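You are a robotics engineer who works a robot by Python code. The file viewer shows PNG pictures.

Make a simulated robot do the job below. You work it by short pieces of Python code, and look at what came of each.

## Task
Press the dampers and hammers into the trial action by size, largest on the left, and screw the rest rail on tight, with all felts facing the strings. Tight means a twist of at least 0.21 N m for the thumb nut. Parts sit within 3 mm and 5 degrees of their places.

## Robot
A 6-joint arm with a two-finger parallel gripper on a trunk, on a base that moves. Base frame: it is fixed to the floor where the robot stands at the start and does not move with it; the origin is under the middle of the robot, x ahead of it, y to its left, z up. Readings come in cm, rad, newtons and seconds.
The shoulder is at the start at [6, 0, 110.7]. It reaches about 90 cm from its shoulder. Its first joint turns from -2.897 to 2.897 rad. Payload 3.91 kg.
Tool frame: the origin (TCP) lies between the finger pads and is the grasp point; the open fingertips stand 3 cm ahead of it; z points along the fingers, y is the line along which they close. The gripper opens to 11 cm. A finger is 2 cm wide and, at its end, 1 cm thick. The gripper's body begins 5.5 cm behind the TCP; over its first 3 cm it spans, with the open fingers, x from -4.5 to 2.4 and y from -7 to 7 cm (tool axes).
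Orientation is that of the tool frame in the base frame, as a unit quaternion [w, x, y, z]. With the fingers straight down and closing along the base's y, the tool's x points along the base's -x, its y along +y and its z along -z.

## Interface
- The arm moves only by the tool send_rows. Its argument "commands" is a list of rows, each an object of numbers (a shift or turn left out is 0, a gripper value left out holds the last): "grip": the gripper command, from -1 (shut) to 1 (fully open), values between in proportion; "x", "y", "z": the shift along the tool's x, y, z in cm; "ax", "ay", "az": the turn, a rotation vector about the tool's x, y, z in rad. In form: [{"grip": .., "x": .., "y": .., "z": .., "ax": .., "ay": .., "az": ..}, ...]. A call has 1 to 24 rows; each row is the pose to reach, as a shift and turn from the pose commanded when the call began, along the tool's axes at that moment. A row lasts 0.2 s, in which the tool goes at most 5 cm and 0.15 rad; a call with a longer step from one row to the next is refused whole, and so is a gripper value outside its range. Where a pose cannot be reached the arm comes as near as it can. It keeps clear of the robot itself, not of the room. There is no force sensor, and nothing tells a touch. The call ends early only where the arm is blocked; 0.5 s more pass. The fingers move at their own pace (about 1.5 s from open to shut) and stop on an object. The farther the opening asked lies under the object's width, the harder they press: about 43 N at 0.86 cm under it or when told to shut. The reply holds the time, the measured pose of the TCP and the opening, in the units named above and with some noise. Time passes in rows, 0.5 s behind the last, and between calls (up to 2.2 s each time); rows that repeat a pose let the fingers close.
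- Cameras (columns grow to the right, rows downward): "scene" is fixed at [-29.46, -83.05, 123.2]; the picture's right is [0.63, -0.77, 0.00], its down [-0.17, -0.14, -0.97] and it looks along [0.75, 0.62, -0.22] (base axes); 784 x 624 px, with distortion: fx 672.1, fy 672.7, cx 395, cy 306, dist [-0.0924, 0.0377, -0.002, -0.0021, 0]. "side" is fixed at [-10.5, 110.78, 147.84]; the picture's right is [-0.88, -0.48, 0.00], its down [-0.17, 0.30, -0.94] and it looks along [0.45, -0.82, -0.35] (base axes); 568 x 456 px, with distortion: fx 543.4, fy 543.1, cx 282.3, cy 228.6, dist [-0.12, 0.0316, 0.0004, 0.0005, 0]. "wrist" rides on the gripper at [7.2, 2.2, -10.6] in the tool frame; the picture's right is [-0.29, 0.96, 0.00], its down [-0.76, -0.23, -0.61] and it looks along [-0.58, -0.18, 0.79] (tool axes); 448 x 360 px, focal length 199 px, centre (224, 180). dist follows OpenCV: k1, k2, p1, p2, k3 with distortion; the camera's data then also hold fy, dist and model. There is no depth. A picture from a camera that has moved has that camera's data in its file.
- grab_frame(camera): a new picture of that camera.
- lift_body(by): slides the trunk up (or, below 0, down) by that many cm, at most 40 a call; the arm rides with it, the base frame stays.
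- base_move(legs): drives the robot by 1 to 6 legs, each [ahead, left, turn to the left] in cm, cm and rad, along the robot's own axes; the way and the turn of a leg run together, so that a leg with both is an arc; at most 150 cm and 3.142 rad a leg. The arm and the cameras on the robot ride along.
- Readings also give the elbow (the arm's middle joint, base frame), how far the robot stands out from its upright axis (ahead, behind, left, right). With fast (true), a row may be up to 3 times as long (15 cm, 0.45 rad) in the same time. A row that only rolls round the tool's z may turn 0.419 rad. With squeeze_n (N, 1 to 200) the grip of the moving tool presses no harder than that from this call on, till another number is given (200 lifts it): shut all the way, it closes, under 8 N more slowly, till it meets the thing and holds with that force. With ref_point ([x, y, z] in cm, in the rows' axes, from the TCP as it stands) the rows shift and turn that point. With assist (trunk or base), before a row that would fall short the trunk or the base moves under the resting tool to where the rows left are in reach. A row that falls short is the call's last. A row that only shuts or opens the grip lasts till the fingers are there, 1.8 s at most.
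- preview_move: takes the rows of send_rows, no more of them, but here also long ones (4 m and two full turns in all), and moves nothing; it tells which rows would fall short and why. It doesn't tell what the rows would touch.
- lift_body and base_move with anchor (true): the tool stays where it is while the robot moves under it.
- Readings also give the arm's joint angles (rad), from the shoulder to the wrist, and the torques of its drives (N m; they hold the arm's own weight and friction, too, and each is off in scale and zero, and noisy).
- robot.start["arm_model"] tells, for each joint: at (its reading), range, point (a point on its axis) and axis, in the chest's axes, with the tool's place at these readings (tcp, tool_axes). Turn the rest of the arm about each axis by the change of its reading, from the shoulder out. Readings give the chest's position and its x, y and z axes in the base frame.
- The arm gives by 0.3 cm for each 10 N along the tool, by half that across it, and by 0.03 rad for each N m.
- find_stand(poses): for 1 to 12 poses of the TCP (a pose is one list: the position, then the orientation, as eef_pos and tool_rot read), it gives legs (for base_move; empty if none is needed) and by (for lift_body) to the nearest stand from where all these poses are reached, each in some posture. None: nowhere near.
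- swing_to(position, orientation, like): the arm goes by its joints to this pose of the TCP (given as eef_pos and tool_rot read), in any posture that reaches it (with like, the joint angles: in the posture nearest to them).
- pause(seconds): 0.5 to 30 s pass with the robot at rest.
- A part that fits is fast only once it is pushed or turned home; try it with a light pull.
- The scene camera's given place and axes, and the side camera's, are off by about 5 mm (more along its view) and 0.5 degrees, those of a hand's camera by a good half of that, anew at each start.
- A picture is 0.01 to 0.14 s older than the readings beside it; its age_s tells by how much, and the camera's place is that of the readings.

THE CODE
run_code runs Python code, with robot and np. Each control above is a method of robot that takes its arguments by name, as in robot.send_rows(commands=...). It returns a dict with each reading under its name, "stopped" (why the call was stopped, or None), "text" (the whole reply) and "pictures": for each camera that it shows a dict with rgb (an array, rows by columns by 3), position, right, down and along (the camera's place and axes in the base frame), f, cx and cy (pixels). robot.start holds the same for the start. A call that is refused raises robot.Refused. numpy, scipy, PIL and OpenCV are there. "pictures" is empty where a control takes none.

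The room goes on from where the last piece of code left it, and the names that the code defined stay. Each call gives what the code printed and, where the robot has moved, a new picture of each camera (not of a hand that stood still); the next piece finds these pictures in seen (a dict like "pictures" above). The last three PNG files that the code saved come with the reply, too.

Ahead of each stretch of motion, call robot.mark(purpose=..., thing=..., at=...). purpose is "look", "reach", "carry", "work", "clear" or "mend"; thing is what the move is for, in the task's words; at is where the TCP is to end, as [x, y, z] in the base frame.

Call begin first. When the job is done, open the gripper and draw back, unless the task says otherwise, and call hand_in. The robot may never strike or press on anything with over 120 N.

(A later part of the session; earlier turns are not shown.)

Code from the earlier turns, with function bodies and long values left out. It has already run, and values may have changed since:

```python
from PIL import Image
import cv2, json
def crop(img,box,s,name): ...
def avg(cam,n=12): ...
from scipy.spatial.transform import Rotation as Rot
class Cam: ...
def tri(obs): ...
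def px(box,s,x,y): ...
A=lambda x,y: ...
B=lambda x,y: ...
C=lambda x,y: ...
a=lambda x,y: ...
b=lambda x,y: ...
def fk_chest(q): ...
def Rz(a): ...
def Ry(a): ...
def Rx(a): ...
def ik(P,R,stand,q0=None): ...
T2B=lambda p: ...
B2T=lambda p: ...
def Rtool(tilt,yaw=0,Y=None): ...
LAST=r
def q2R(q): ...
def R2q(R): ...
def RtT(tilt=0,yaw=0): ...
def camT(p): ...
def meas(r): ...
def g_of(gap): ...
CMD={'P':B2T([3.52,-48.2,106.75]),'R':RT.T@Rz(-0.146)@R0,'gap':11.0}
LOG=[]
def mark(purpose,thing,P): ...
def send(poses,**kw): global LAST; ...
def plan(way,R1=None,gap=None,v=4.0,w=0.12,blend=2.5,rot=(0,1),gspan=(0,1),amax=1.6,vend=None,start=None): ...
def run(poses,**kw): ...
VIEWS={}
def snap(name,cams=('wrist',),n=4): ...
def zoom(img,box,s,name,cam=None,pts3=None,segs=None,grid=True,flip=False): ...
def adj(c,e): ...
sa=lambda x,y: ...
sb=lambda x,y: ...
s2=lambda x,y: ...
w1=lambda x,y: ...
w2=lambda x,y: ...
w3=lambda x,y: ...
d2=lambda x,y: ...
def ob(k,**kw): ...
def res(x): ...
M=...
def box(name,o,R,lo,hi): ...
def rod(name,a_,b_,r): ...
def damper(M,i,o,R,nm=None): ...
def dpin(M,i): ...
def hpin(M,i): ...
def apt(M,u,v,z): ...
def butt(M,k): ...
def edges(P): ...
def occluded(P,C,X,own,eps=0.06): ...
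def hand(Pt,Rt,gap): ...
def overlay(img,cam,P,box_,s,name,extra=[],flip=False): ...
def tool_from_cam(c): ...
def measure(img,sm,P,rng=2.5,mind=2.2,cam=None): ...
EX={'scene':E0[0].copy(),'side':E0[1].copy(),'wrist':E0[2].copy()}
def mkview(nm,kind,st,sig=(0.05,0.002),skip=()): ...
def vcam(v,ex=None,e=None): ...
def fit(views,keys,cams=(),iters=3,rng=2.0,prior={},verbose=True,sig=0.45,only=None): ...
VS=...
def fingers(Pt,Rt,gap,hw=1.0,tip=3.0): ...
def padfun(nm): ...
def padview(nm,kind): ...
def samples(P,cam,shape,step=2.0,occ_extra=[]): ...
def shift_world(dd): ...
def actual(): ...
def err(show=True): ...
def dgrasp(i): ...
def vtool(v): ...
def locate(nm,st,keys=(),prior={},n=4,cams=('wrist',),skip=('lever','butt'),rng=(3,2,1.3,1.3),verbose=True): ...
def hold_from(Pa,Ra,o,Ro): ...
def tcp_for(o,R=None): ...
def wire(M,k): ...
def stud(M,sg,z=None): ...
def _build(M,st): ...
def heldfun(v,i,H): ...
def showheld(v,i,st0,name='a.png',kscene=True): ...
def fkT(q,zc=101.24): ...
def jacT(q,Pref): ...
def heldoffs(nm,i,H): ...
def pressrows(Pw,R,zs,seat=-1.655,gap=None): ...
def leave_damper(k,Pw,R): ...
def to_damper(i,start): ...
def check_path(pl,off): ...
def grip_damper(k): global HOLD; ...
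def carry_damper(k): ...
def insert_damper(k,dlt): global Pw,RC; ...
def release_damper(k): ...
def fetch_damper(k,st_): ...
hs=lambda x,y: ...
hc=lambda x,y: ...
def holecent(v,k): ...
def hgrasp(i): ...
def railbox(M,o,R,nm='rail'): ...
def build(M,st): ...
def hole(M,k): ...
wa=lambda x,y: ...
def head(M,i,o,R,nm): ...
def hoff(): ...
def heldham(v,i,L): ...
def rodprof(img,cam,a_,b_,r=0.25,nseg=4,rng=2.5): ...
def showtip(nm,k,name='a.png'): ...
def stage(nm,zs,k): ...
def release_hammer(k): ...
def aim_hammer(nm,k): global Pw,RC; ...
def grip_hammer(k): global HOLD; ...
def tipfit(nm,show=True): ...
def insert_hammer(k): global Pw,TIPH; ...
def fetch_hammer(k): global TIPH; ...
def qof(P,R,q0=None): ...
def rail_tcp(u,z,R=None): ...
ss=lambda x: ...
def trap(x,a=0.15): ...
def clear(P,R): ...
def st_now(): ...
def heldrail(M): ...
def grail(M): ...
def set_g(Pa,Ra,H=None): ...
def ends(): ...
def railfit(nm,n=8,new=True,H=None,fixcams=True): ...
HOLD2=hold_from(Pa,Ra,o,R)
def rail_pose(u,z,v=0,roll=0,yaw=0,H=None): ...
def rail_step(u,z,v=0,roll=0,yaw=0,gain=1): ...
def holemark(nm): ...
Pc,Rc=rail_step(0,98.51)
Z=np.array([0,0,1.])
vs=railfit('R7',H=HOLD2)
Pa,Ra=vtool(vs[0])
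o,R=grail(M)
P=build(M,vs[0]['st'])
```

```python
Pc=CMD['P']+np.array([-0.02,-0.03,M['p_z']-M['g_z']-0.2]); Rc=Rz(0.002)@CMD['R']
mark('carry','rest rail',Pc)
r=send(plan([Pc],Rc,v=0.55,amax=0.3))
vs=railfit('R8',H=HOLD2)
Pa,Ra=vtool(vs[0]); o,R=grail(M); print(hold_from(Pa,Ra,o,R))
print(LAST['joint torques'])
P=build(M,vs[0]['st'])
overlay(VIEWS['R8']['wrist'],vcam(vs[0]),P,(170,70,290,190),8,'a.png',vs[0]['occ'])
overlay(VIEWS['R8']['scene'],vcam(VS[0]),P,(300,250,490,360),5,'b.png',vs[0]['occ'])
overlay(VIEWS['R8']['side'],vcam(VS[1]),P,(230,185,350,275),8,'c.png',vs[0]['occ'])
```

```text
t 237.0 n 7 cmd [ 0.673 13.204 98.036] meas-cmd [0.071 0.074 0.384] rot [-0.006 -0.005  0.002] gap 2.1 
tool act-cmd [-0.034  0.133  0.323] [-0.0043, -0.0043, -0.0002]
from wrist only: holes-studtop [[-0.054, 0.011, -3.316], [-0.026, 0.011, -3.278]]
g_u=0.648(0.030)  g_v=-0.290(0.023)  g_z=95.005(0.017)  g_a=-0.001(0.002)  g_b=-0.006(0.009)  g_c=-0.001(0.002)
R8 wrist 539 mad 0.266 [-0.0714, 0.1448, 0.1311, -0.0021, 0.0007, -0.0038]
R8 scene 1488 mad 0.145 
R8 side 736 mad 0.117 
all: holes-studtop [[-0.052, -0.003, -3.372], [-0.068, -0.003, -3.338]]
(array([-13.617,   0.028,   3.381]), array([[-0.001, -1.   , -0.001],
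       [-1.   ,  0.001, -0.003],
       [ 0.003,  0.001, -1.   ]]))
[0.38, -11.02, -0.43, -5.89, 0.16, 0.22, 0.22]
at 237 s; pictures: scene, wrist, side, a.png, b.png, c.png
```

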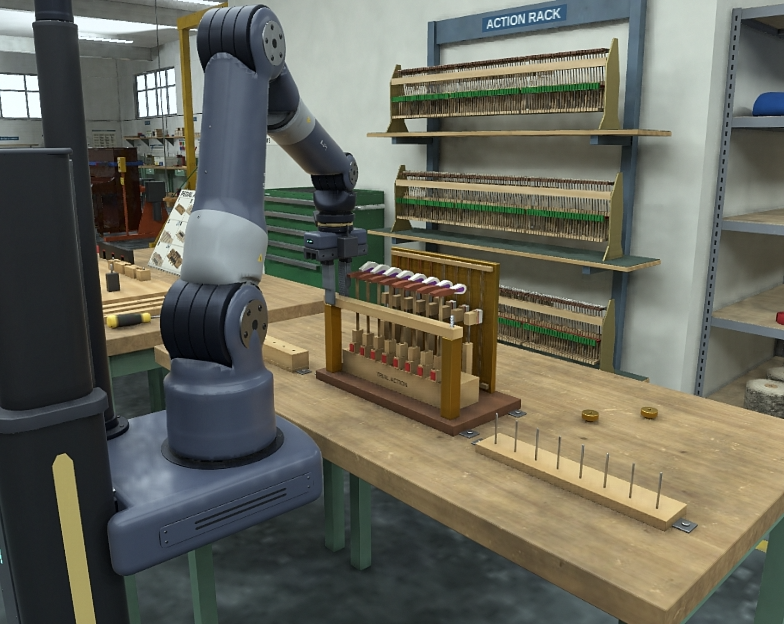

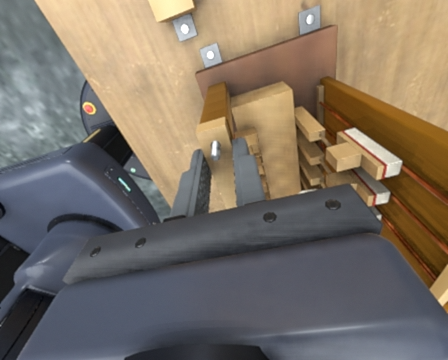

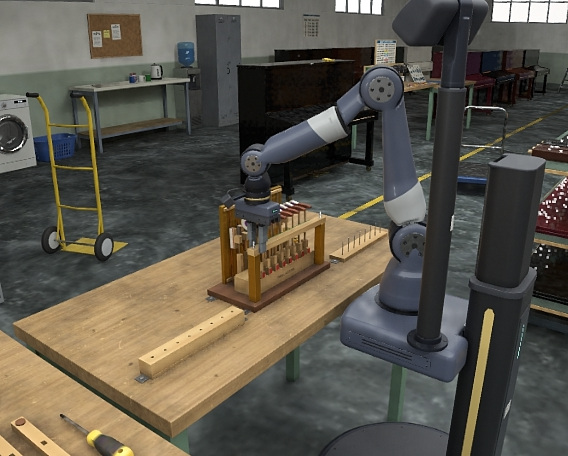

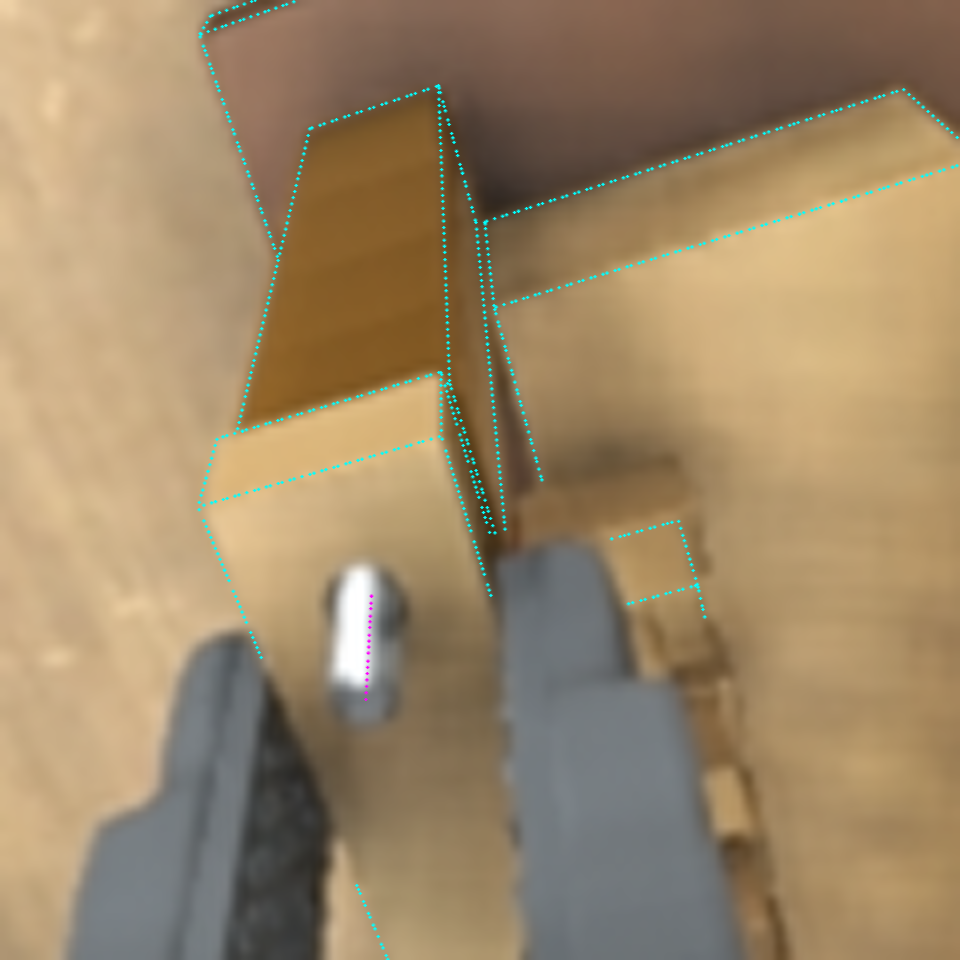

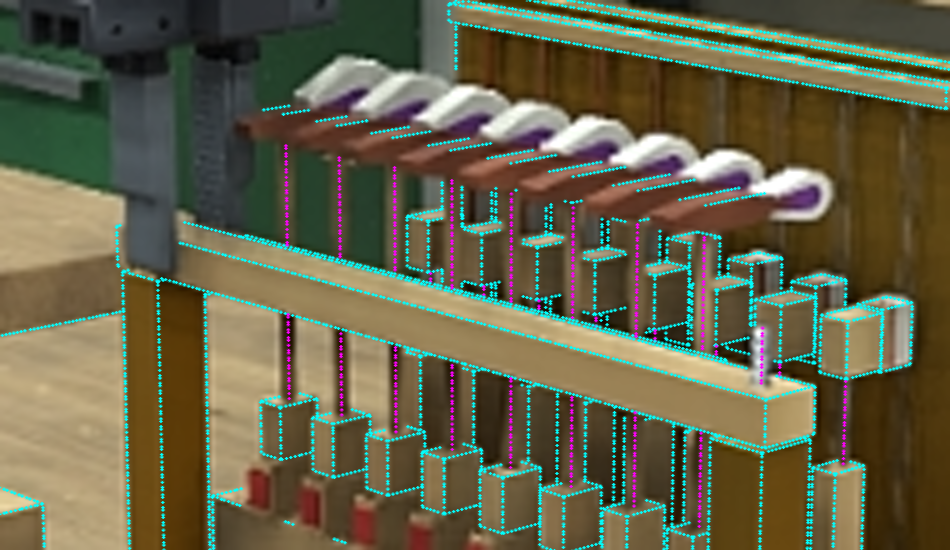

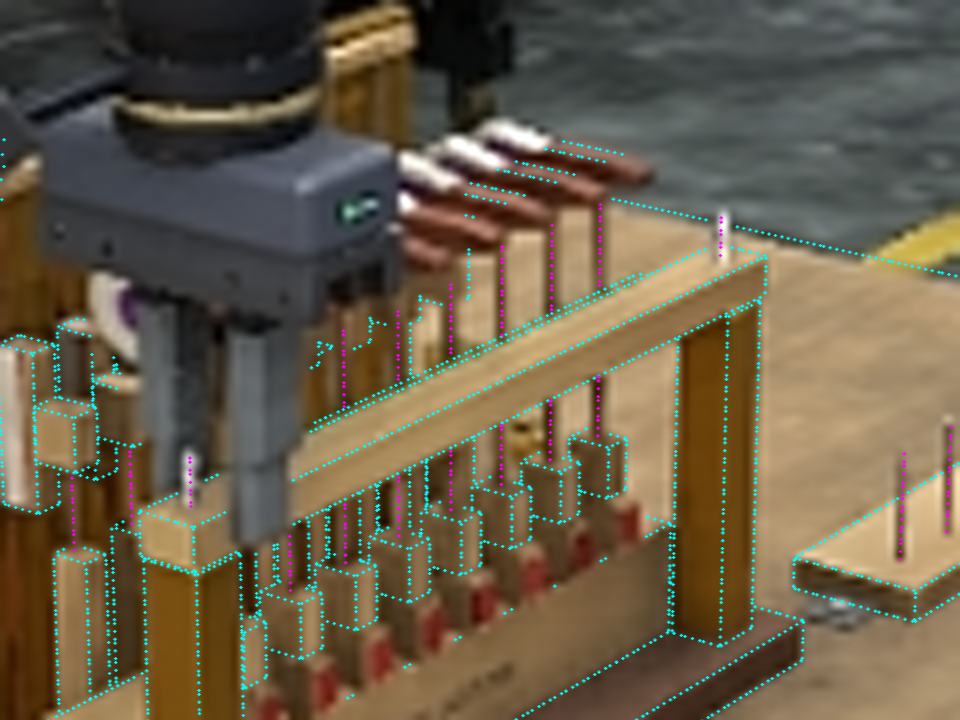

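```python
a=zoom(VIEWS['R8']['scene'],(430,305,475,355),12,None); b=zoom(VIEWS['R3b']['scene'],(430,305,475,355),12,None)
Image.fromarray(np.hstack([a,b])).save('a.png')
a=zoom(VIEWS['R8']['side'],(238,235,273,270),16,None); b=zoom(VIEWS['R3b']['side'],(238,235,273,270),16,None)
Image.fromarray(np.hstack([a,b])).save('b.png')
a=zoom(VIEWS['R8']['scene'],(312,280,357,325),12,None); b=zoom(VIEWS['R3b']['scene'],(312,280,357,325),12,None)
Image.fromarray(np.hstack([a,b])).save('c.png')
```

```text
at 237 s; pictures: a.png, b.png, c.png
```

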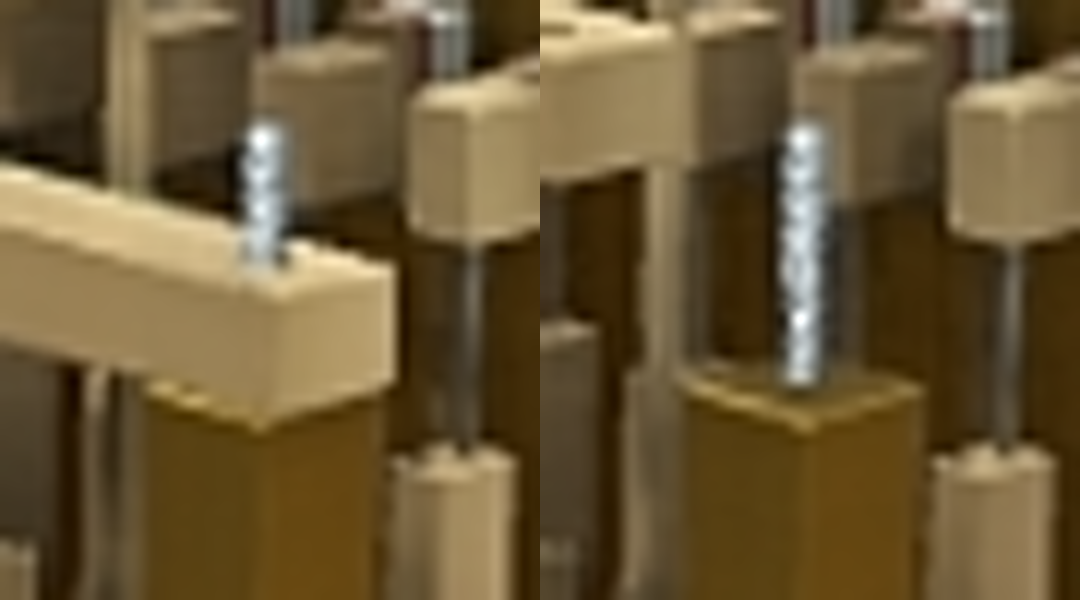

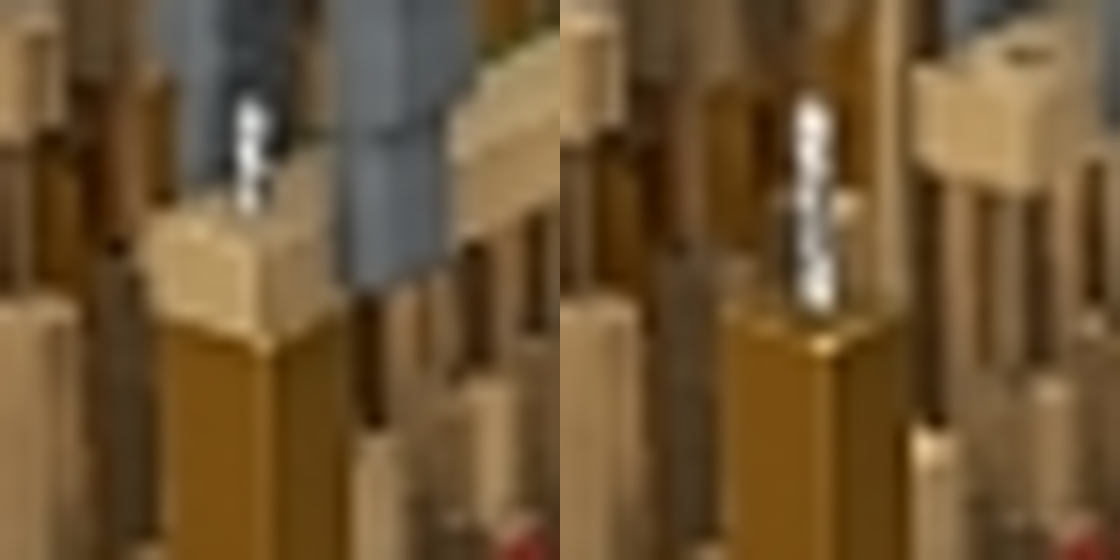

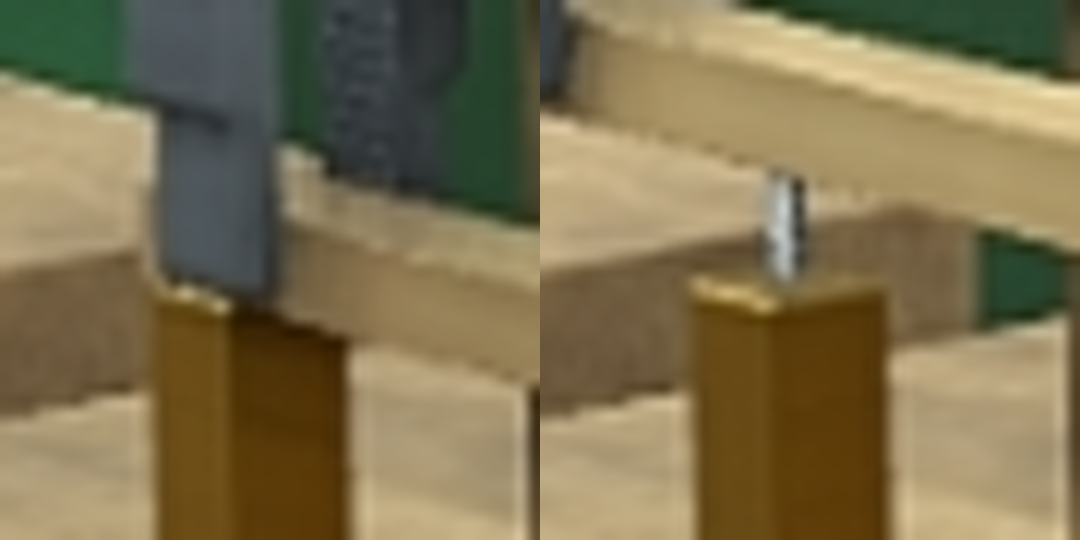

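```python
M['rail_z']=95.0
ims=[VIEWS[k]['scene'].astype(float) for k in ('R3b','R4','R5','R6','R7','R8')]
sc=np.mean(ims,0).astype(np.uint8)
ims=[VIEWS[k]['side'].astype(float) for k in ('R3b','R4','R5','R6','R7','R8')]
sd=np.mean(ims,0).astype(np.uint8)
a=zoom(sc,(575,402,607,430),18,None); b=zoom(sc,(633,399,665,427),18,None)
Image.fromarray(np.hstack([a,b])).save('a.png')
c0,c1=vcam(VS[0]),vcam(VS[1])
N0=[np.array([19.7,-29.3,80.6]),np.array([28.2,-35.5,80.6])]
print([c1.proj(n) for n in N0],[c0.proj(n) for n in N0])
zoom(sd,(270,215,320,255),18,'b.png',c1,N0)
for k,d in VIEWS.items():
    if 'wrist_cam' in d:
        c=d['wrist_cam']; uv=[c.proj(n) for n in N0]; dd=[(n-c.C)@c.R[2] for n in N0]
        if all(x>5 for x in dd) and any(0<u[0]<448 and 0<u[1]<200 for u in uv): print(k,np.round(uv,0).tolist(),np.round(dd,0))
```

```text
[array([294.443, 239.823]), array([285.364, 229.751])] [array([590.631, 416.058]), array([650.319, 412.694])]
v1 [[280.0, 168.0], [259.0, 189.0]] [49. 57.]
v2 [[292.0, 174.0], [264.0, 199.0]] [37. 45.]
g0 [[299.0, 193.0], [267.0, 217.0]] [33. 42.]
c0 [[298.0, 193.0], [266.0, 216.0]] [33. 42.]
t0 [[122.0, 150.0], [124.0, 177.0]] [42. 50.]
h0 [[32.0, 168.0], [50.0, 193.0]] [39. 47.]
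i0 [[30.0, 174.0], [49.0, 198.0]] [38. 46.]
i0b [[27.0, 177.0], [47.0, 202.0]] [37. 45.]
i0c [[26.0, 176.0], [46.0, 201.0]] [37. 45.]
i0d [[27.0, 176.0], [47.0, 200.0]] [37. 46.]
i0e [[27.0, 177.0], [46.0, 202.0]] [37. 46.]
i0f [[25.0, 176.0], [45.0, 200.0]] [37. 45.]
i0g [[27.0, 177.0], [46.0, 201.0]] [37. 45.]
i0h [[27.0, 177.0], [47.0, 201.0]] [37. 46.]
i0i [[27.0, 177.0], [47.0, 202.0]] [37. 46.]
r0 [[27.0, 178.0], [47.0, 203.0]] [37. 45.]
g1 [[367.0, 179.0], [319.0, 207.0]] [31. 40.]
c1 [[368.0, 180.0], [320.0, 208.0]] [32. 40.]
h1 [[43.0, 164.0], [60.0, 190.0]] [38. 46.]
i1 [[43.0, 171.0], [60.0, 196.0]] [37. 46.]
p1 [[40.0, 173.0], [58.0, 198.0]] [37. 45.]
h2 [[58.0, 160.0], [72.0, 188.0]] [37. 46.]
i2 [[55.0, 168.0], [70.0, 195.0]] [37. 45.]
p2 [[53.0, 170.0], [68.0, 196.0]] [36. 44.]
g3 [[320.0, 189.0], [283.0, 214.0]] [33. 41.]
c3 [[320.0, 189.0], [283.0, 214.0]] [33. 41.]
h3 [[71.0, 156.0], [83.0, 184.0]] [37. 45.]
i3 [[69.0, 162.0], [81.0, 190.0]] [36. 44.]
p3 [[67.0, 165.0], [80.0, 192.0]] [36. 44.]
g4 [[393.0, 173.0], [339.0, 203.0]] [31. 39.]
c4 [[393.0, 173.0], [339.0, 203.0]] [31. 39.]
h4 [[85.0, 152.0], [95.0, 182.0]] [36. 45.]
i4 [[83.0, 158.0], [93.0, 187.0]] [36. 44.]
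p4 [[81.0, 161.0], [91.0, 189.0]] [35. 44.]
h5 [[99.0, 147.0], [106.0, 178.0]] [36. 44.]
i5 [[96.0, 153.0], [104.0, 183.0]] [35. 43.]
p5 [[95.0, 156.0], [103.0, 186.0]] [35. 43.]
g6 [[345.0, 184.0], [302.0, 210.0]] [32. 40.]
c6 [[343.0, 184.0], [301.0, 211.0]] [32. 40.]
h6 [[111.0, 143.0], [116.0, 175.0]] [35. 44.]
i6 [[110.0, 149.0], [115.0, 181.0]] [35. 43.]
p6 [[109.0, 153.0], [114.0, 183.0]] [34. 42.]
g7 [[276.0, 198.0], [249.0, 220.0]] [34. 42.]
c7 [[277.0, 198.0], [249.0, 221.0]] [34. 42.]
h7 [[128.0, 138.0], [129.0, 172.0]] [35. 43.]
i7 [[126.0, 145.0], [128.0, 177.0]] [34. 42.]
p7 [[124.0, 148.0], [127.0, 179.0]] [34. 42.]
dd [[126.0, 150.0], [128.0, 181.0]] [34. 42.]
O3 [[122.0, 197.0], [121.0, 224.0]] [48. 54.]
O3b [[122.0, 198.0], [121.0, 225.0]] [48. 54.]
I3 [[120.0, 200.0], [119.0, 227.0]] [47. 53.]
O4 [[134.0, 195.0], [131.0, 223.0]] [48. 54.]
I4 [[131.0, 198.0], [128.0, 226.0]] [46. 52.]
O5 [[145.0, 192.0], [141.0, 220.0]] [47. 53.]
I5 [[142.0, 195.0], [138.0, 223.0]] [46. 52.]
P5 [[141.0, 198.0], [137.0, 227.0]] [45. 51.]
O6 [[155.0, 189.0], [150.0, 218.0]] [46. 52.]
I6 [[154.0, 192.0], [149.0, 221.0]] [45. 52.]
P6 [[152.0, 196.0], [147.0, 225.0]] [44. 50.]
O7 [[168.0, 186.0], [161.0, 216.0]] [46. 52.]
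I7 [[166.0, 189.0], [160.0, 219.0]] [45. 51.]
P7 [[164.0, 193.0], [158.0, 223.0]] [44. 50.]
HH [[164.0, 194.0], [157.0, 223.0]] [44. 50.]
at 237 s; pictures: a.png, b.png
```

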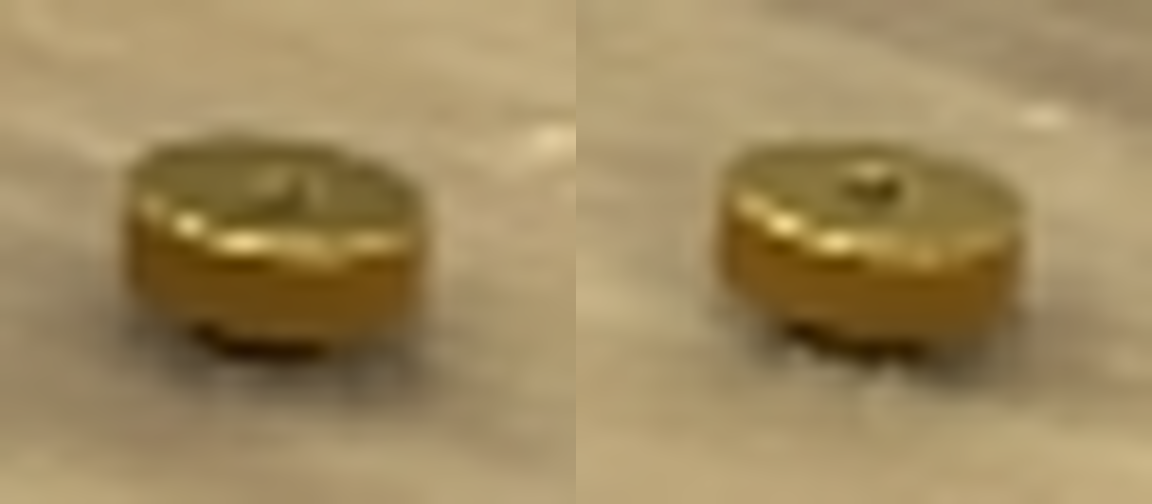

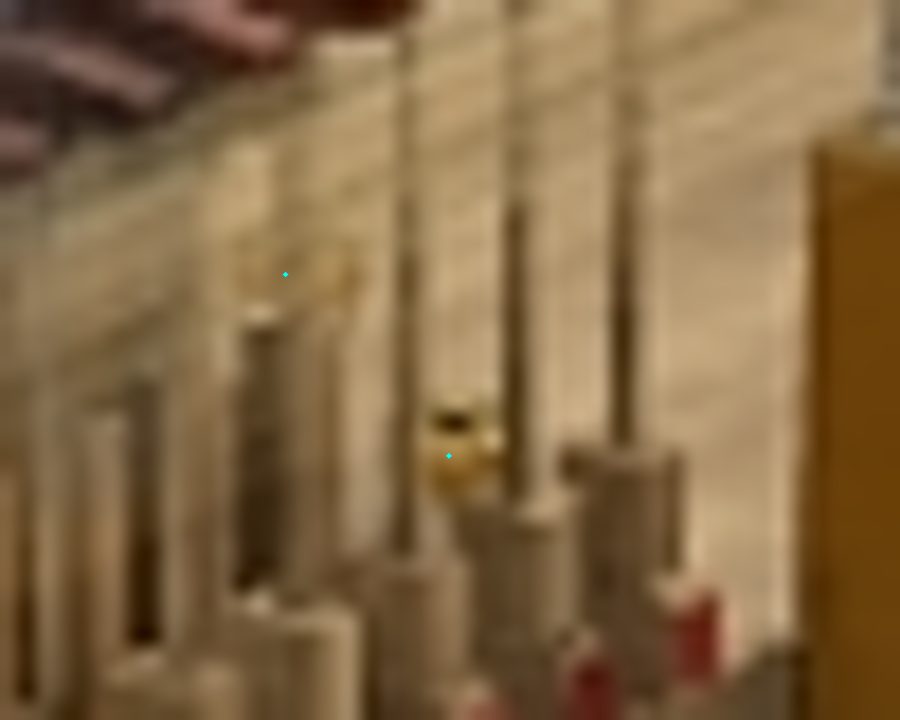

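```python
def camof(k):
    d=VIEWS[k]
    return vcam(d['view']) if 'view' in d else adj(d['wrist_cam'],EX['wrist'])
tiles=[]
ks=['v1','v2','g1','g4','h7','i7','h4','h0']
for k in ks:
    c=camof(k); uv=c.proj(N0[0]); x,y=int(uv[0]),int(uv[1])
    t=zoom(VIEWS[k]['wrist'],(x-14,y-14,x+14,y+14),10,None,c,[N0[0]]); tiles.append(t); print(k,'view' in VIEWS[k],x-14,y-14)
Image.fromarray(np.vstack([np.hstack(tiles[:4]),np.hstack(tiles[4:])])).save('a.png')
tiles=[]
for k in ks:
    c=camof(k); uv=c.proj(N0[1]); x,y=int(uv[0]),int(uv[1])
    t=zoom(VIEWS[k]['wrist'],(x-14,y-14,x+14,y+14),10,None,c,[N0[1]]); tiles.append(t)
Image.fromarray(np.vstack([np.hstack(tiles[:4]),np.hstack(tiles[4:])])).save('b.png')
```

```text
v1 False 263 154
v2 False 274 160
g1 True 347 166
g4 True 373 160
h7 True 114 125
i7 True 112 131
h4 True 72 139
h0 True 19 154
at 237 s; pictures: a.png, b.png
```

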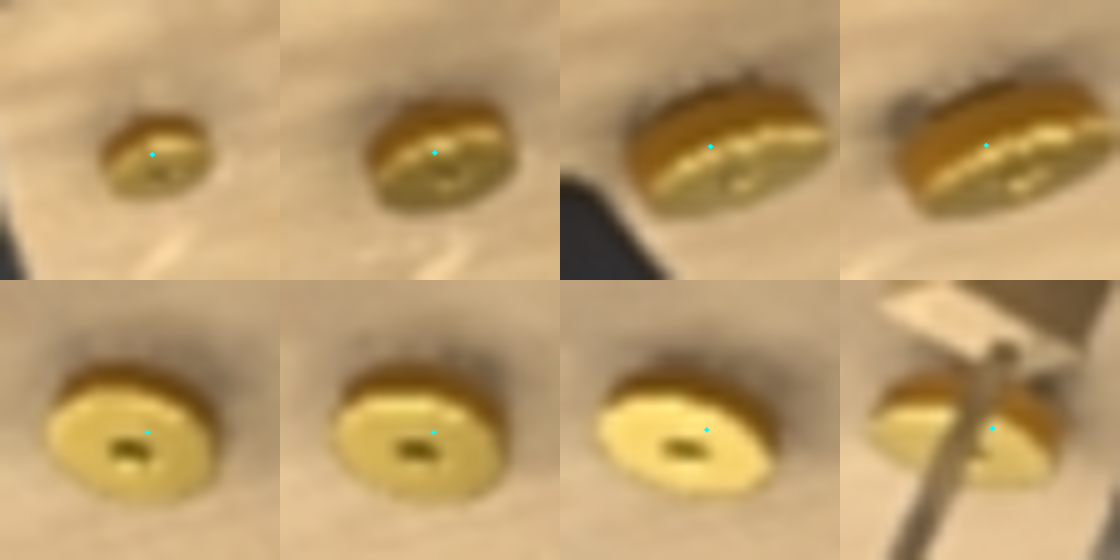

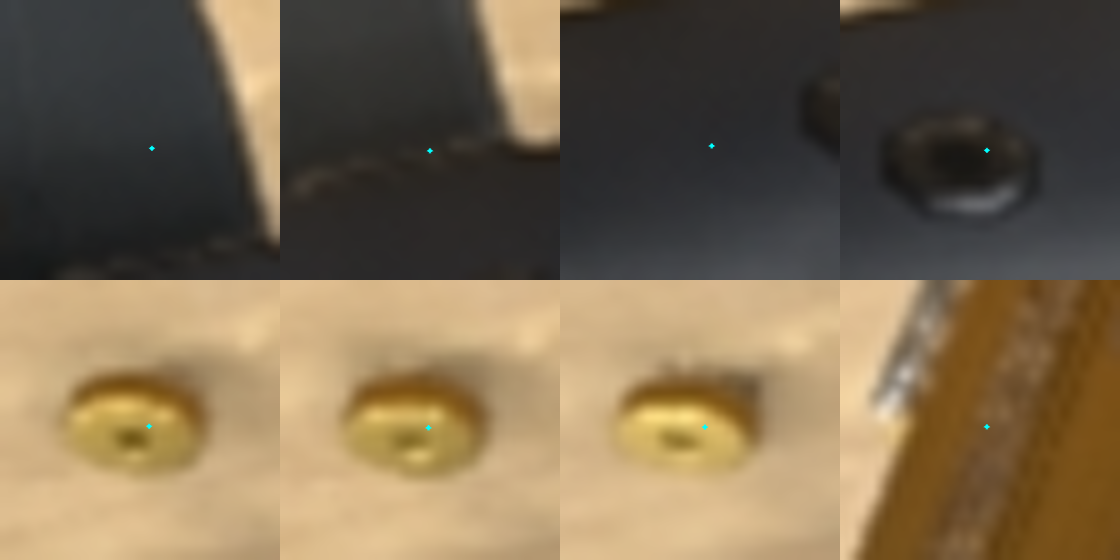

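```python
from scipy.ndimage import gaussian_filter1d as gf1
from scipy.optimize import least_squares
def cyl_pts(p,C,n=48,axis=None):
    """silhouette of an upright cylinder p=(u,v,z0,z1,r) seen from C: far half of the top rim, near half of the bottom rim, both sides"""
    u,v_,z0,z1,r=p; d=C[:2]-[u,v_]; a0=np.arctan2(d[1],d[0]); al=np.arccos(min(1,r/np.linalg.norm(d))) if np.linalg.norm(d)>r else 0
    t1=a0+np.linspace(al,2*np.pi-al,n//2); t2=a0+np.linspace(-al,al,n//2)
    ring=lambda t,z:np.c_[u+r*np.cos(t),v_+r*np.sin(t),np.full(len(t),z)]
    zz=np.linspace(z0,z1,6)[1:-1]
    s1=np.array([ring(np.array([a0+al]),z)[0] for z in zz]); s2=np.array([ring(np.array([a0-al]),z)[0] for z in zz[::-1]])
    return np.vstack([ring(t1,z1),s2,ring(t2,z0),s1]),ring(t2,z1)
def edge_off(img,uv,nr,rng):
    ss=np.arange(-rng-2,rng+2.01,0.2); xy=uv[:,None]+ss[None,:,None]*nr[:,None]
    prof=cv2.remap(img.astype(np.float32),xy[...,0].astype(np.float32),xy[...,1].astype(np.float32),cv2.INTER_CUBIC)
    g=np.linalg.norm(gf1(prof,2.0,axis=1,order=1),axis=2)*5; g2=g*np.exp(-0.5*(ss/rng)**2)*(np.abs(ss)<=rng)
    k=g2.argmax(1)
    for _ in range(4):
        i=np.arange(len(k)); k=np.clip(k,1,len(ss)-2); k=k+(g[i,k+1]>g[i,k]).astype(int)-(g[i,k-1]>g[i,k]).astype(int)
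    k=np.clip(k,1,len(ss)-2); return ss[k],g[np.arange(len(k)),k]
def nutfit(p0,obs,free=(0,1,2,3,4),rngs=(2.5,1.5,1.2),occ=None,psig=(1,1,.2,.2,.2)):
    p=np.array(p0,float); free=list(free)
    for rng in rngs:
        D=[]
        for ob in obs:
            img,cam=ob[:2]
            X,_=cyl_pts(p,cam.C); uv=cam.proj(X); tg=np.roll(uv,-1,0)-np.roll(uv,1,0); tg/=np.linalg.norm(tg,axis=1)[:,None]+1e-9; nr=np.c_[-tg[:,1],tg[:,0]]
            off,g=edge_off(img,uv,nr,rng); w=np.minimum(g/20,1)*(g>5)
            if len(ob)>2: w=w*~occluded(ob[2],cam.C,X,np.full(len(X),-1))
            D.append((cam,uv+off[:,None]*nr,nr,w))
        def res(x):
            q=p.copy(); q[free]=x
            return np.concatenate([((cam.proj(cyl_pts(q,cam.C)[0])-t)*nr).sum(1)*w for cam,t,nr,w in D]+[0.5*(x-np.array(p0)[free])/np.array(psig)[free]])
        s=least_squares(res,p[free],loss='cauchy',f_scale=0.4); p[free]=s.x
    print(p.round(3),'mad',np.median(np.abs(s.fun)).round(2)); return p
def nutshow(p,obs,name,h=14,s=10,per=4):
    tiles=[]
    for ob in obs:
        img,c=ob[:2]
        uv=c.proj(np.array([p[0],p[1],(p[2]+p[3])/2])); x,y=int(uv[0]),int(uv[1]); X,T_=cyl_pts(p,c.C,24)
        tiles.append(zoom(img,(x-h,y-h,x+h,y+h),s,None,c,list(X)+list(T_)+[np.array([p[0],p[1],p[3]])]))
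    while len(tiles)%per: tiles.append(tiles[0]*0)
    Image.fromarray(np.vstack([np.hstack(tiles[i:i+per]) for i in range(0,len(tiles),per)])).save(name)
ob1=[(sc,c0)]+[(VIEWS[k]['wrist'],camof(k)) for k in ('g1','g4','h7','i7','h4','i6','h5')]
ob2=[(sc,c0)]+[(VIEWS[k]['wrist'],camof(k)) for k in ('h7','i7','h4','i6','h5','h6','i5')]
n1=nutfit([19.7,-29.3,80.3,81.3,1.4],ob1); n2=nutfit([28.2,-35.5,80.3,81.3,1.4],ob2)
nutshow(n1,ob1,'a.png'); nutshow(n2,ob2,'b.png')
```

```text
[ 19.475 -29.259  80.434  81.312   1.346] mad 0.2
[ 27.776 -35.44   80.41   81.305   1.369] mad 0.2
at 237 s; pictures: a.png, b.png
```

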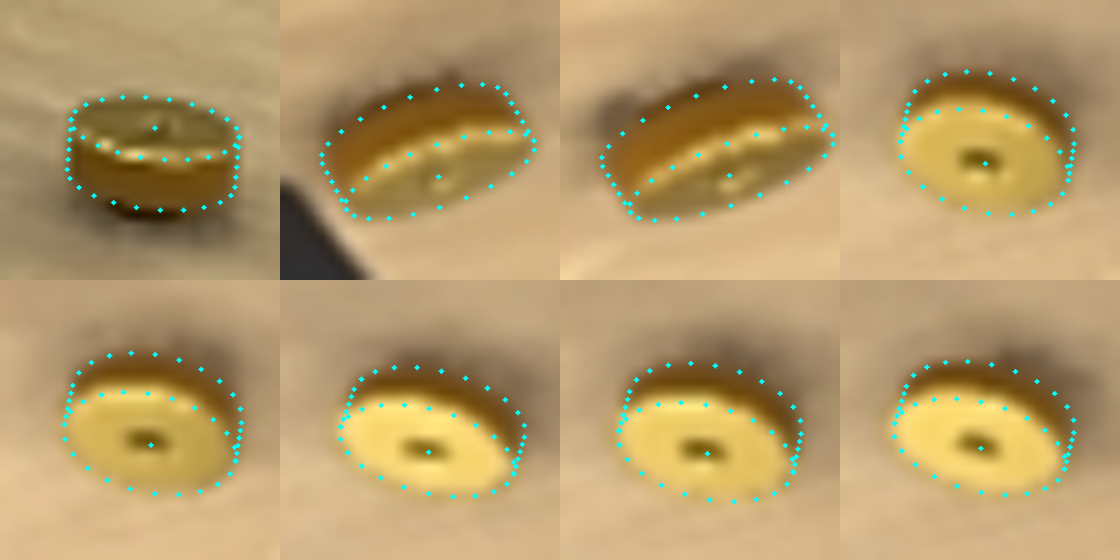

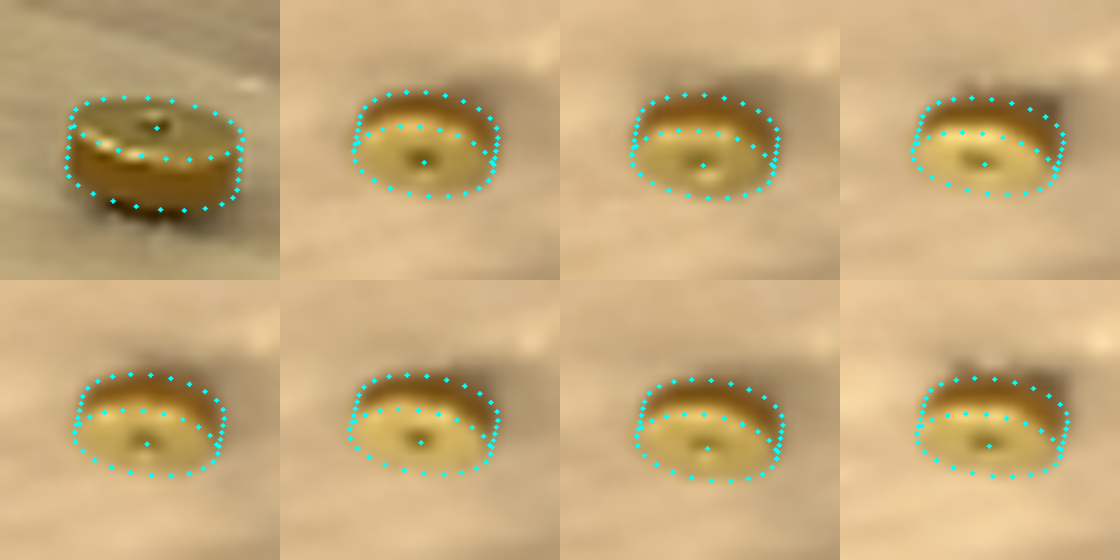

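```python
def yaw_of(R): return np.arctan2(-R[1,0],-R[0,0])
print(yaw_of(CMD['R']),LAST["joints allow a turn about the tool's z of"])
Pg1=np.array([n1[0],n1[1],83.4]); Rg1=RtT(0,np.radians(40))
for P_,y in ((Pg1,40),(np.array([n2[0],n2[1],83.4]),0),(stud(M,-1,101.7),143),(stud(M,1,101.7),190)):
    print(np.round(qof(P_,RtT(0,np.radians(y)))[0],2) if isinstance(qof(P_,RtT(0,np.radians(y))),tuple) else np.round(qof(P_,RtT(0,np.radians(y))),2))
Pu=CMD['P']+[0,0,0.32]
pl0=[(Pu,CMD['R'],None),(Pu,CMD['R'],3.4)]
off=np.array([0.05,0.03,0.08])
pl=plan([Pu*[1,1,0]+[0,0,111],[13,-23,111],Pg1-off+[0,0,8],Pg1-off],Rg1,gap=4.2,v=4.2,w=0.14,blend=[4.5,9,5],rot=(0.1,0.92),gspan=(0.25,1),vend=(1.5,1.0),start=(Pu,CMD['R'],3.4))
print(len(pl))
for p in pl: print(p[0].round(1),round(np.degrees(yaw_of(p[1]))),p[2])
def rows_of(poses):
    rows=[]
    for P,R,gap in poses:
        d=CMD['R'].T@(np.array(P)-CMD['P']); w=Rot.from_matrix(CMD['R'].T@R).as_rotvec()
        rows.append(dict(x=float(d[0]),y=float(d[1]),z=float(d[2]),ax=float(w[0]),ay=float(w[1]),az=float(w[2])))
    return rows
print(robot.preview_move(commands=rows_of(pl[1::2]+pl[-1:]))['text'])
```

```text
-1.5731631417343095 [0.873, -5.061]
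[ 0.43  1.03  0.    1.03  0.    1.08 -1.13]
[ 0.46  1.37  0.    0.33  0.    1.44 -0.47]
[ 0.3   0.22  0.    1.73  0.    1.19 -2.8 ]
[-0.36  0.3   0.    1.68  0.24  1.13  3.  ]
25
[ 0.7 13.2 99.3] -90 None
[  0.7  13.2 101.9] -90 None
[  0.7  13.2 105.8] -90 None
[  0.8  12.8 108.8] -87 None
[  1.3  11.3 110.5] -83 None
[  2.2   8.6 111. ] -79 None
[  3.6   4.7 111. ] -71 4.2
[  4.8   1.2 111. ] -63 4.2
[  5.9  -2.1 111. ] -55 4.2
[  6.9  -5.2 111. ] -47 4.2
[  8.   -8.2 111. ] -39 4.2
[  9.  -11.2 111. ] -31 4.2
[ 10.  -14.1 111. ] -23 4.2
[ 11.  -17.  110.8] -15 4.2
[ 12.1 -19.7 110. ] -7 4.2
[ 13.3 -22.2 108.4] 0 4.2
[ 14.5 -24.2 105.9] 8 4.2
[ 15.7 -25.6 102.9] 16 4.2
[ 16.8 -26.7  99.3] 24 4.2
[ 18.1 -27.9  95.5] 32 4.2
[ 19.  -28.9  91.5] 38 4.2
[ 19.4 -29.3  87.7] 40 4.2
[ 19.4 -29.3  85.2] 40 4.2
[ 19.4 -29.3  84.1] 40 4.2
[ 19.4 -29.3  83.3] 40 4.2
every row is in reach
at 237 s; pictures: scene, wrist, side
```

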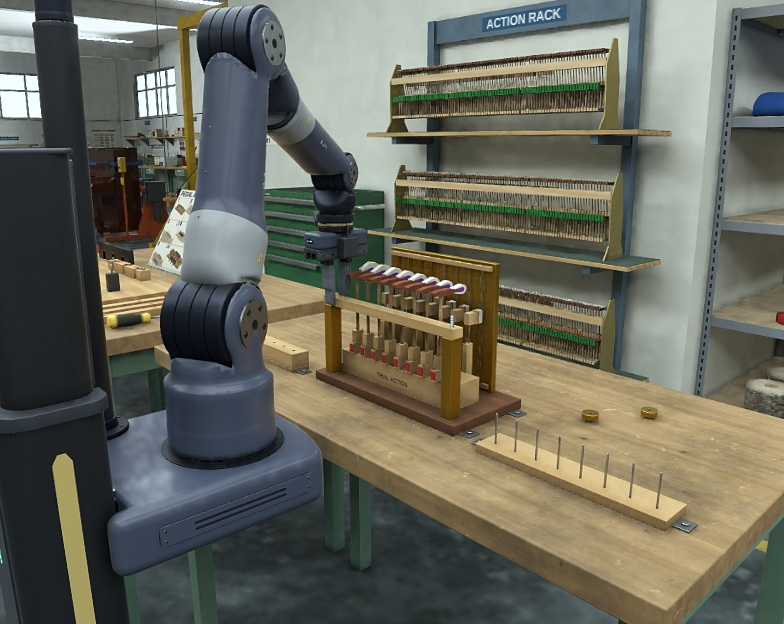

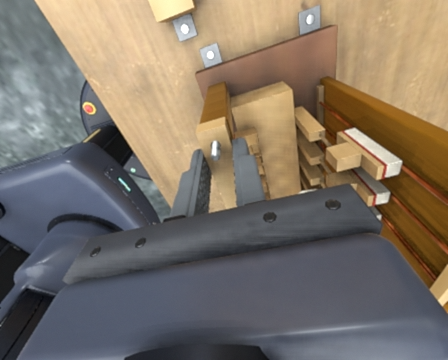

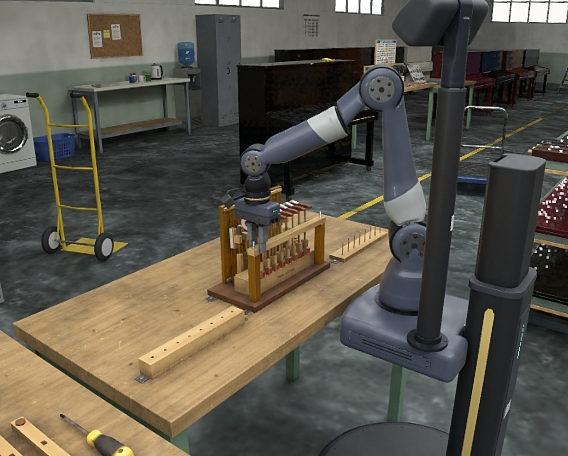

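```python
mark('clear','rest rail',Pu)
r=send(pl0)
pl=plan([Pu*[1,1,0]+[0,0,111],[13,-23,111],Pg1-off+[0,0,8],Pg1-off],Rg1,gap=4.2,v=4.5,w=0.146,blend=[4.5,9,5],rot=(0.1,0.93),gspan=(0.25,1),vend=(1.2,1.0))
print(len(pl))
mark('reach','thumb nut',Pg1)
r=run(pl)
d=snap('N1',('wrist','scene'),6)
print(LAST['joint angles'],LAST['joint torques'],LAST['chest position'])
cw=camof('N1'); Pa,Ra=tool_from_cam(d['wrist_cam']); 
ob=[(d['wrist'],cw,hand(Pa,Ra,d['gap']))]
p=nutfit(n1,ob,free=(0,1),rngs=(5,3,1.5)); print('nut in tool',Ra.T@(np.array([p[0],p[1],p[3]])-Pa))
nutshow(p,ob,'a.png',h=50,s=9,per=1)
```

```text
t 237.7 n 2 cmd [ 0.673 13.204 98.356] meas-cmd [0.099 0.159 0.034] rot [0.    0.005 0.001] gap 3.41 
24
t 243.3 n 24 cmd [ 19.425 -29.289  83.32 ] meas-cmd [-0.007 -0.209  0.2  ] rot [-0.003  0.001 -0.004] gap 4.19 
[0.433, 1.03, 0.0, 1.035, -0.003, 1.075, -1.129] [0.51, -33.44, -0.78, -9.7, -0.06, 0.19, 0.17] [15.54, -10.74, 101.3]
[ 19.537 -29.314  80.434  81.312   1.346] mad 0.41
nut in tool [-0.01  -0.019  2.065]
at 243 s; pictures: scene, wrist, side, a.png
```

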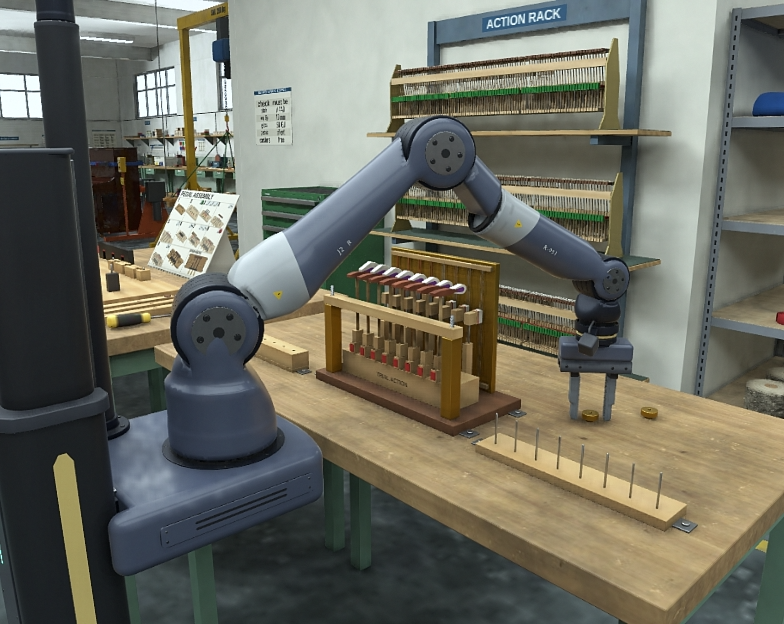

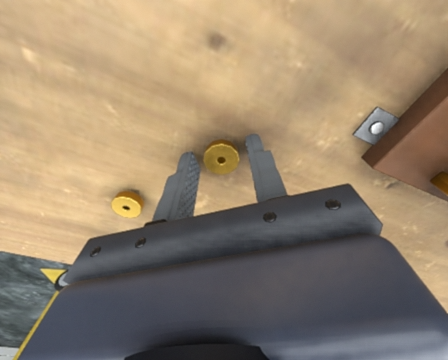

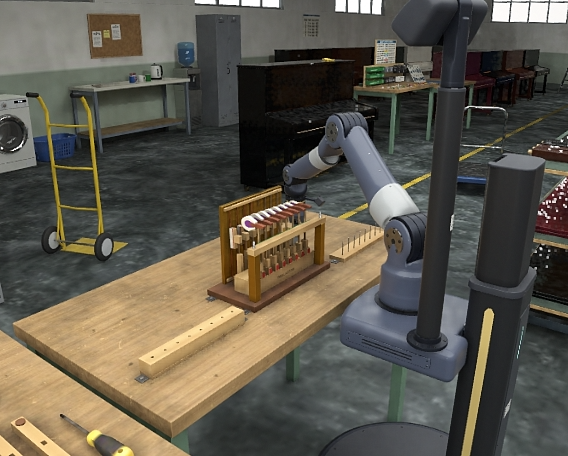

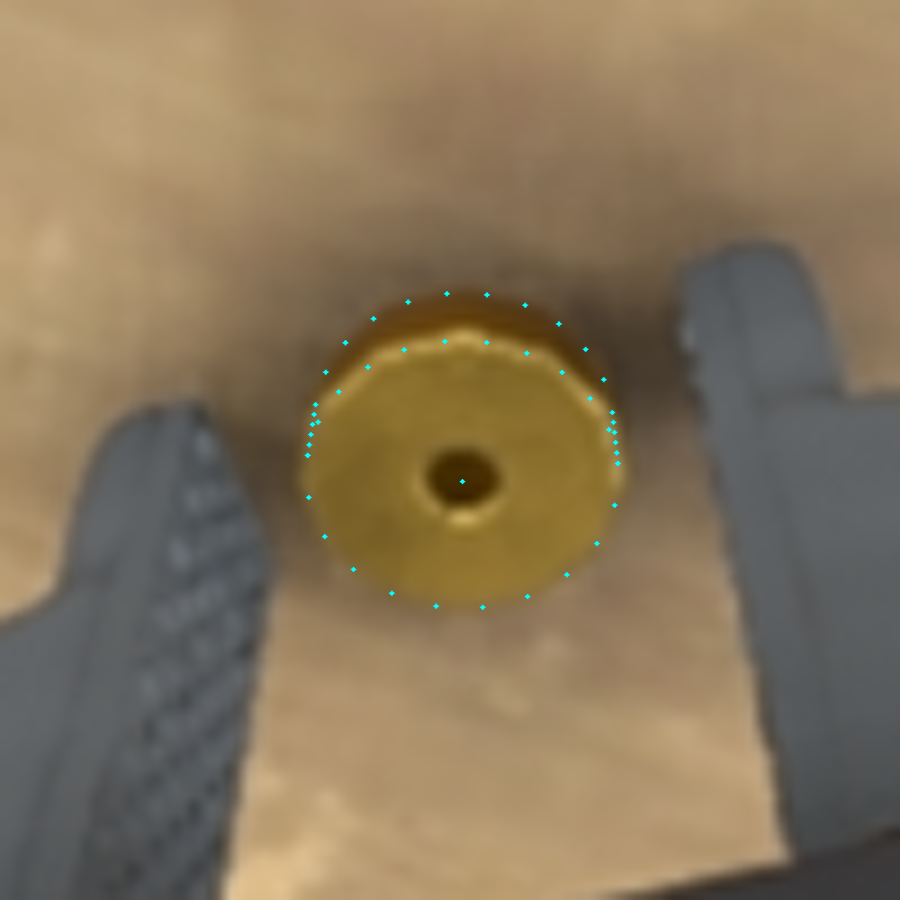

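```python
def rectify(img,cam,c,ex,ey,half=2.0,s=200):
    g=(np.arange(int(2*half*s))+.5)/s-half; xx,yy=np.meshgrid(g,-g)
    X=c+xx.reshape(-1,1)*ex+yy.reshape(-1,1)*ey; uv=cam.proj(X).reshape(*xx.shape,2).astype(np.float32)
    return cv2.remap(img,uv[...,0],uv[...,1],cv2.INTER_CUBIC)
c=np.array([p[0],p[1],p[3]])
im=rectify(d['wrist'],cw,c,Ra[:,1],Ra[:,0]*1.0)
cv2.line(im,(0,400),(800,400),(0,255,255),1); cv2.line(im,(400,0),(400,800),(0,255,255),1); cv2.circle(im,(400,400),280,(0,255,255),1)
Image.fromarray(im).save('a.png')
P=hand(Pa,Ra,d['gap']); P=[(q[0],q[1][1:])+q[2:] for q in P]
overlay(d['scene'],c0,P,(560,380,620,430),16,'b.png')
print(Pa,Ra.round(3))
```

```text
[ 19.518 -29.299  83.376] [[-0.766 -0.642 -0.001]
 [-0.642  0.766 -0.003]
 [ 0.003 -0.002 -1.   ]]
at 243 s; pictures: a.png, b.png
```

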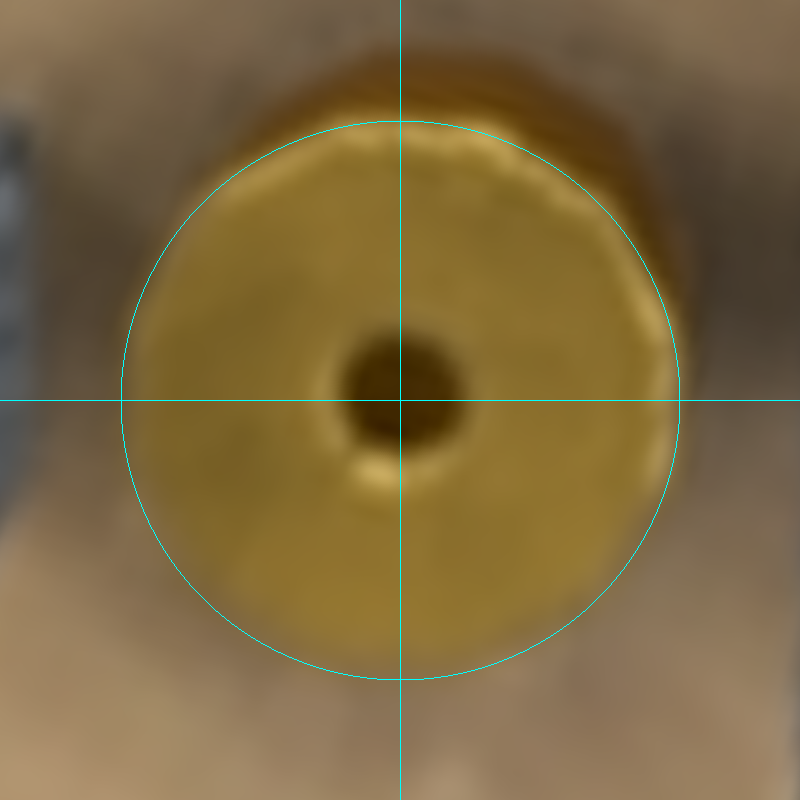

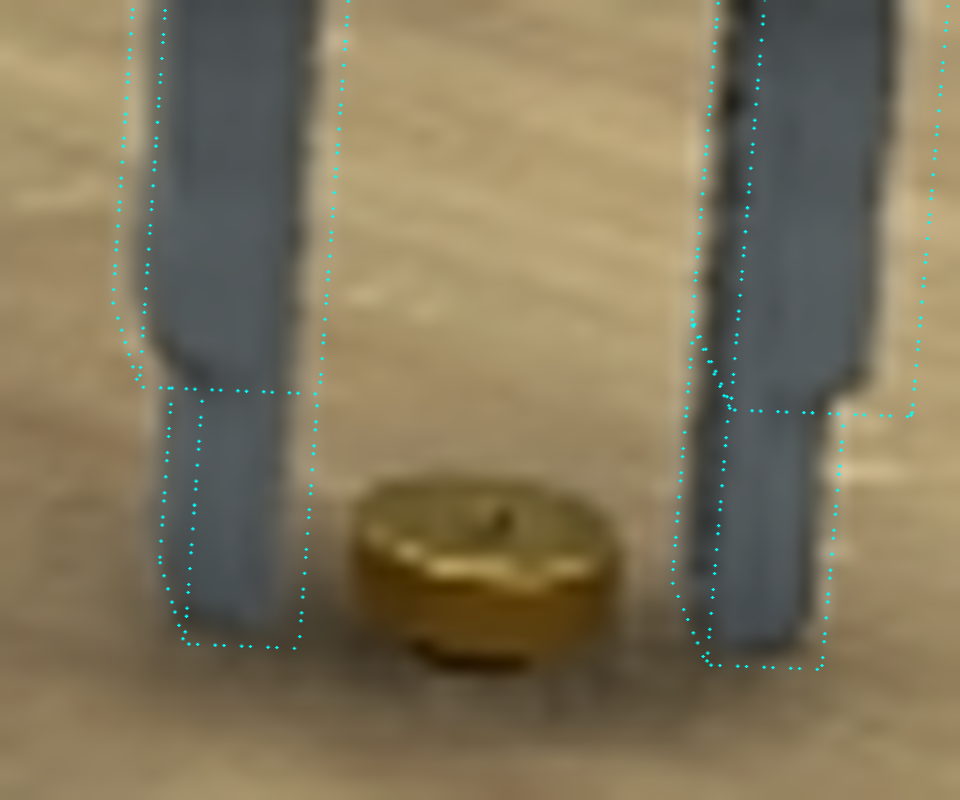

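```python
Pc=CMD['P']+[0,0,-0.13]
mark('reach','thumb nut',Pc)
r=send([(Pc,CMD['R'],3.4),(Pc,CMD['R'],0.0)],squeeze_n=12)
d=snap('N2',('wrist','scene'),6)
print(LAST['joint torques'])
cw=camof('N2'); Pa,Ra=tool_from_cam(d['wrist_cam']); 
ob=[(d['wrist'],cw,hand(Pa,Ra,d['gap']))]
p=nutfit(n1,ob,free=(0,1),rngs=(3,1.5)); print('nut in tool',Ra.T@(np.array([p[0],p[1],p[3]])-Pa),Pa)
nutshow(p,ob,'a.png',h=50,s=9,per=1)
zoom(d['scene'],(560,380,620,430),16,'b.png')
```

```text
t 244.8 n 2 cmd [ 19.425 -29.289  83.19 ] meas-cmd [0.155 0.067 0.15 ] rot [-0.001  0.002  0.   ] gap 2.72 
[0.52, -32.3, -0.72, -10.05, -0.07, 0.17, 0.2]
[ 19.506 -29.053  80.434  81.312   1.346] mad 0.08
nut in tool [0.03  0.004 1.95 ] [ 19.532 -29.04   83.262]
at 245 s; pictures: scene, wrist, side, a.png, b.png
```

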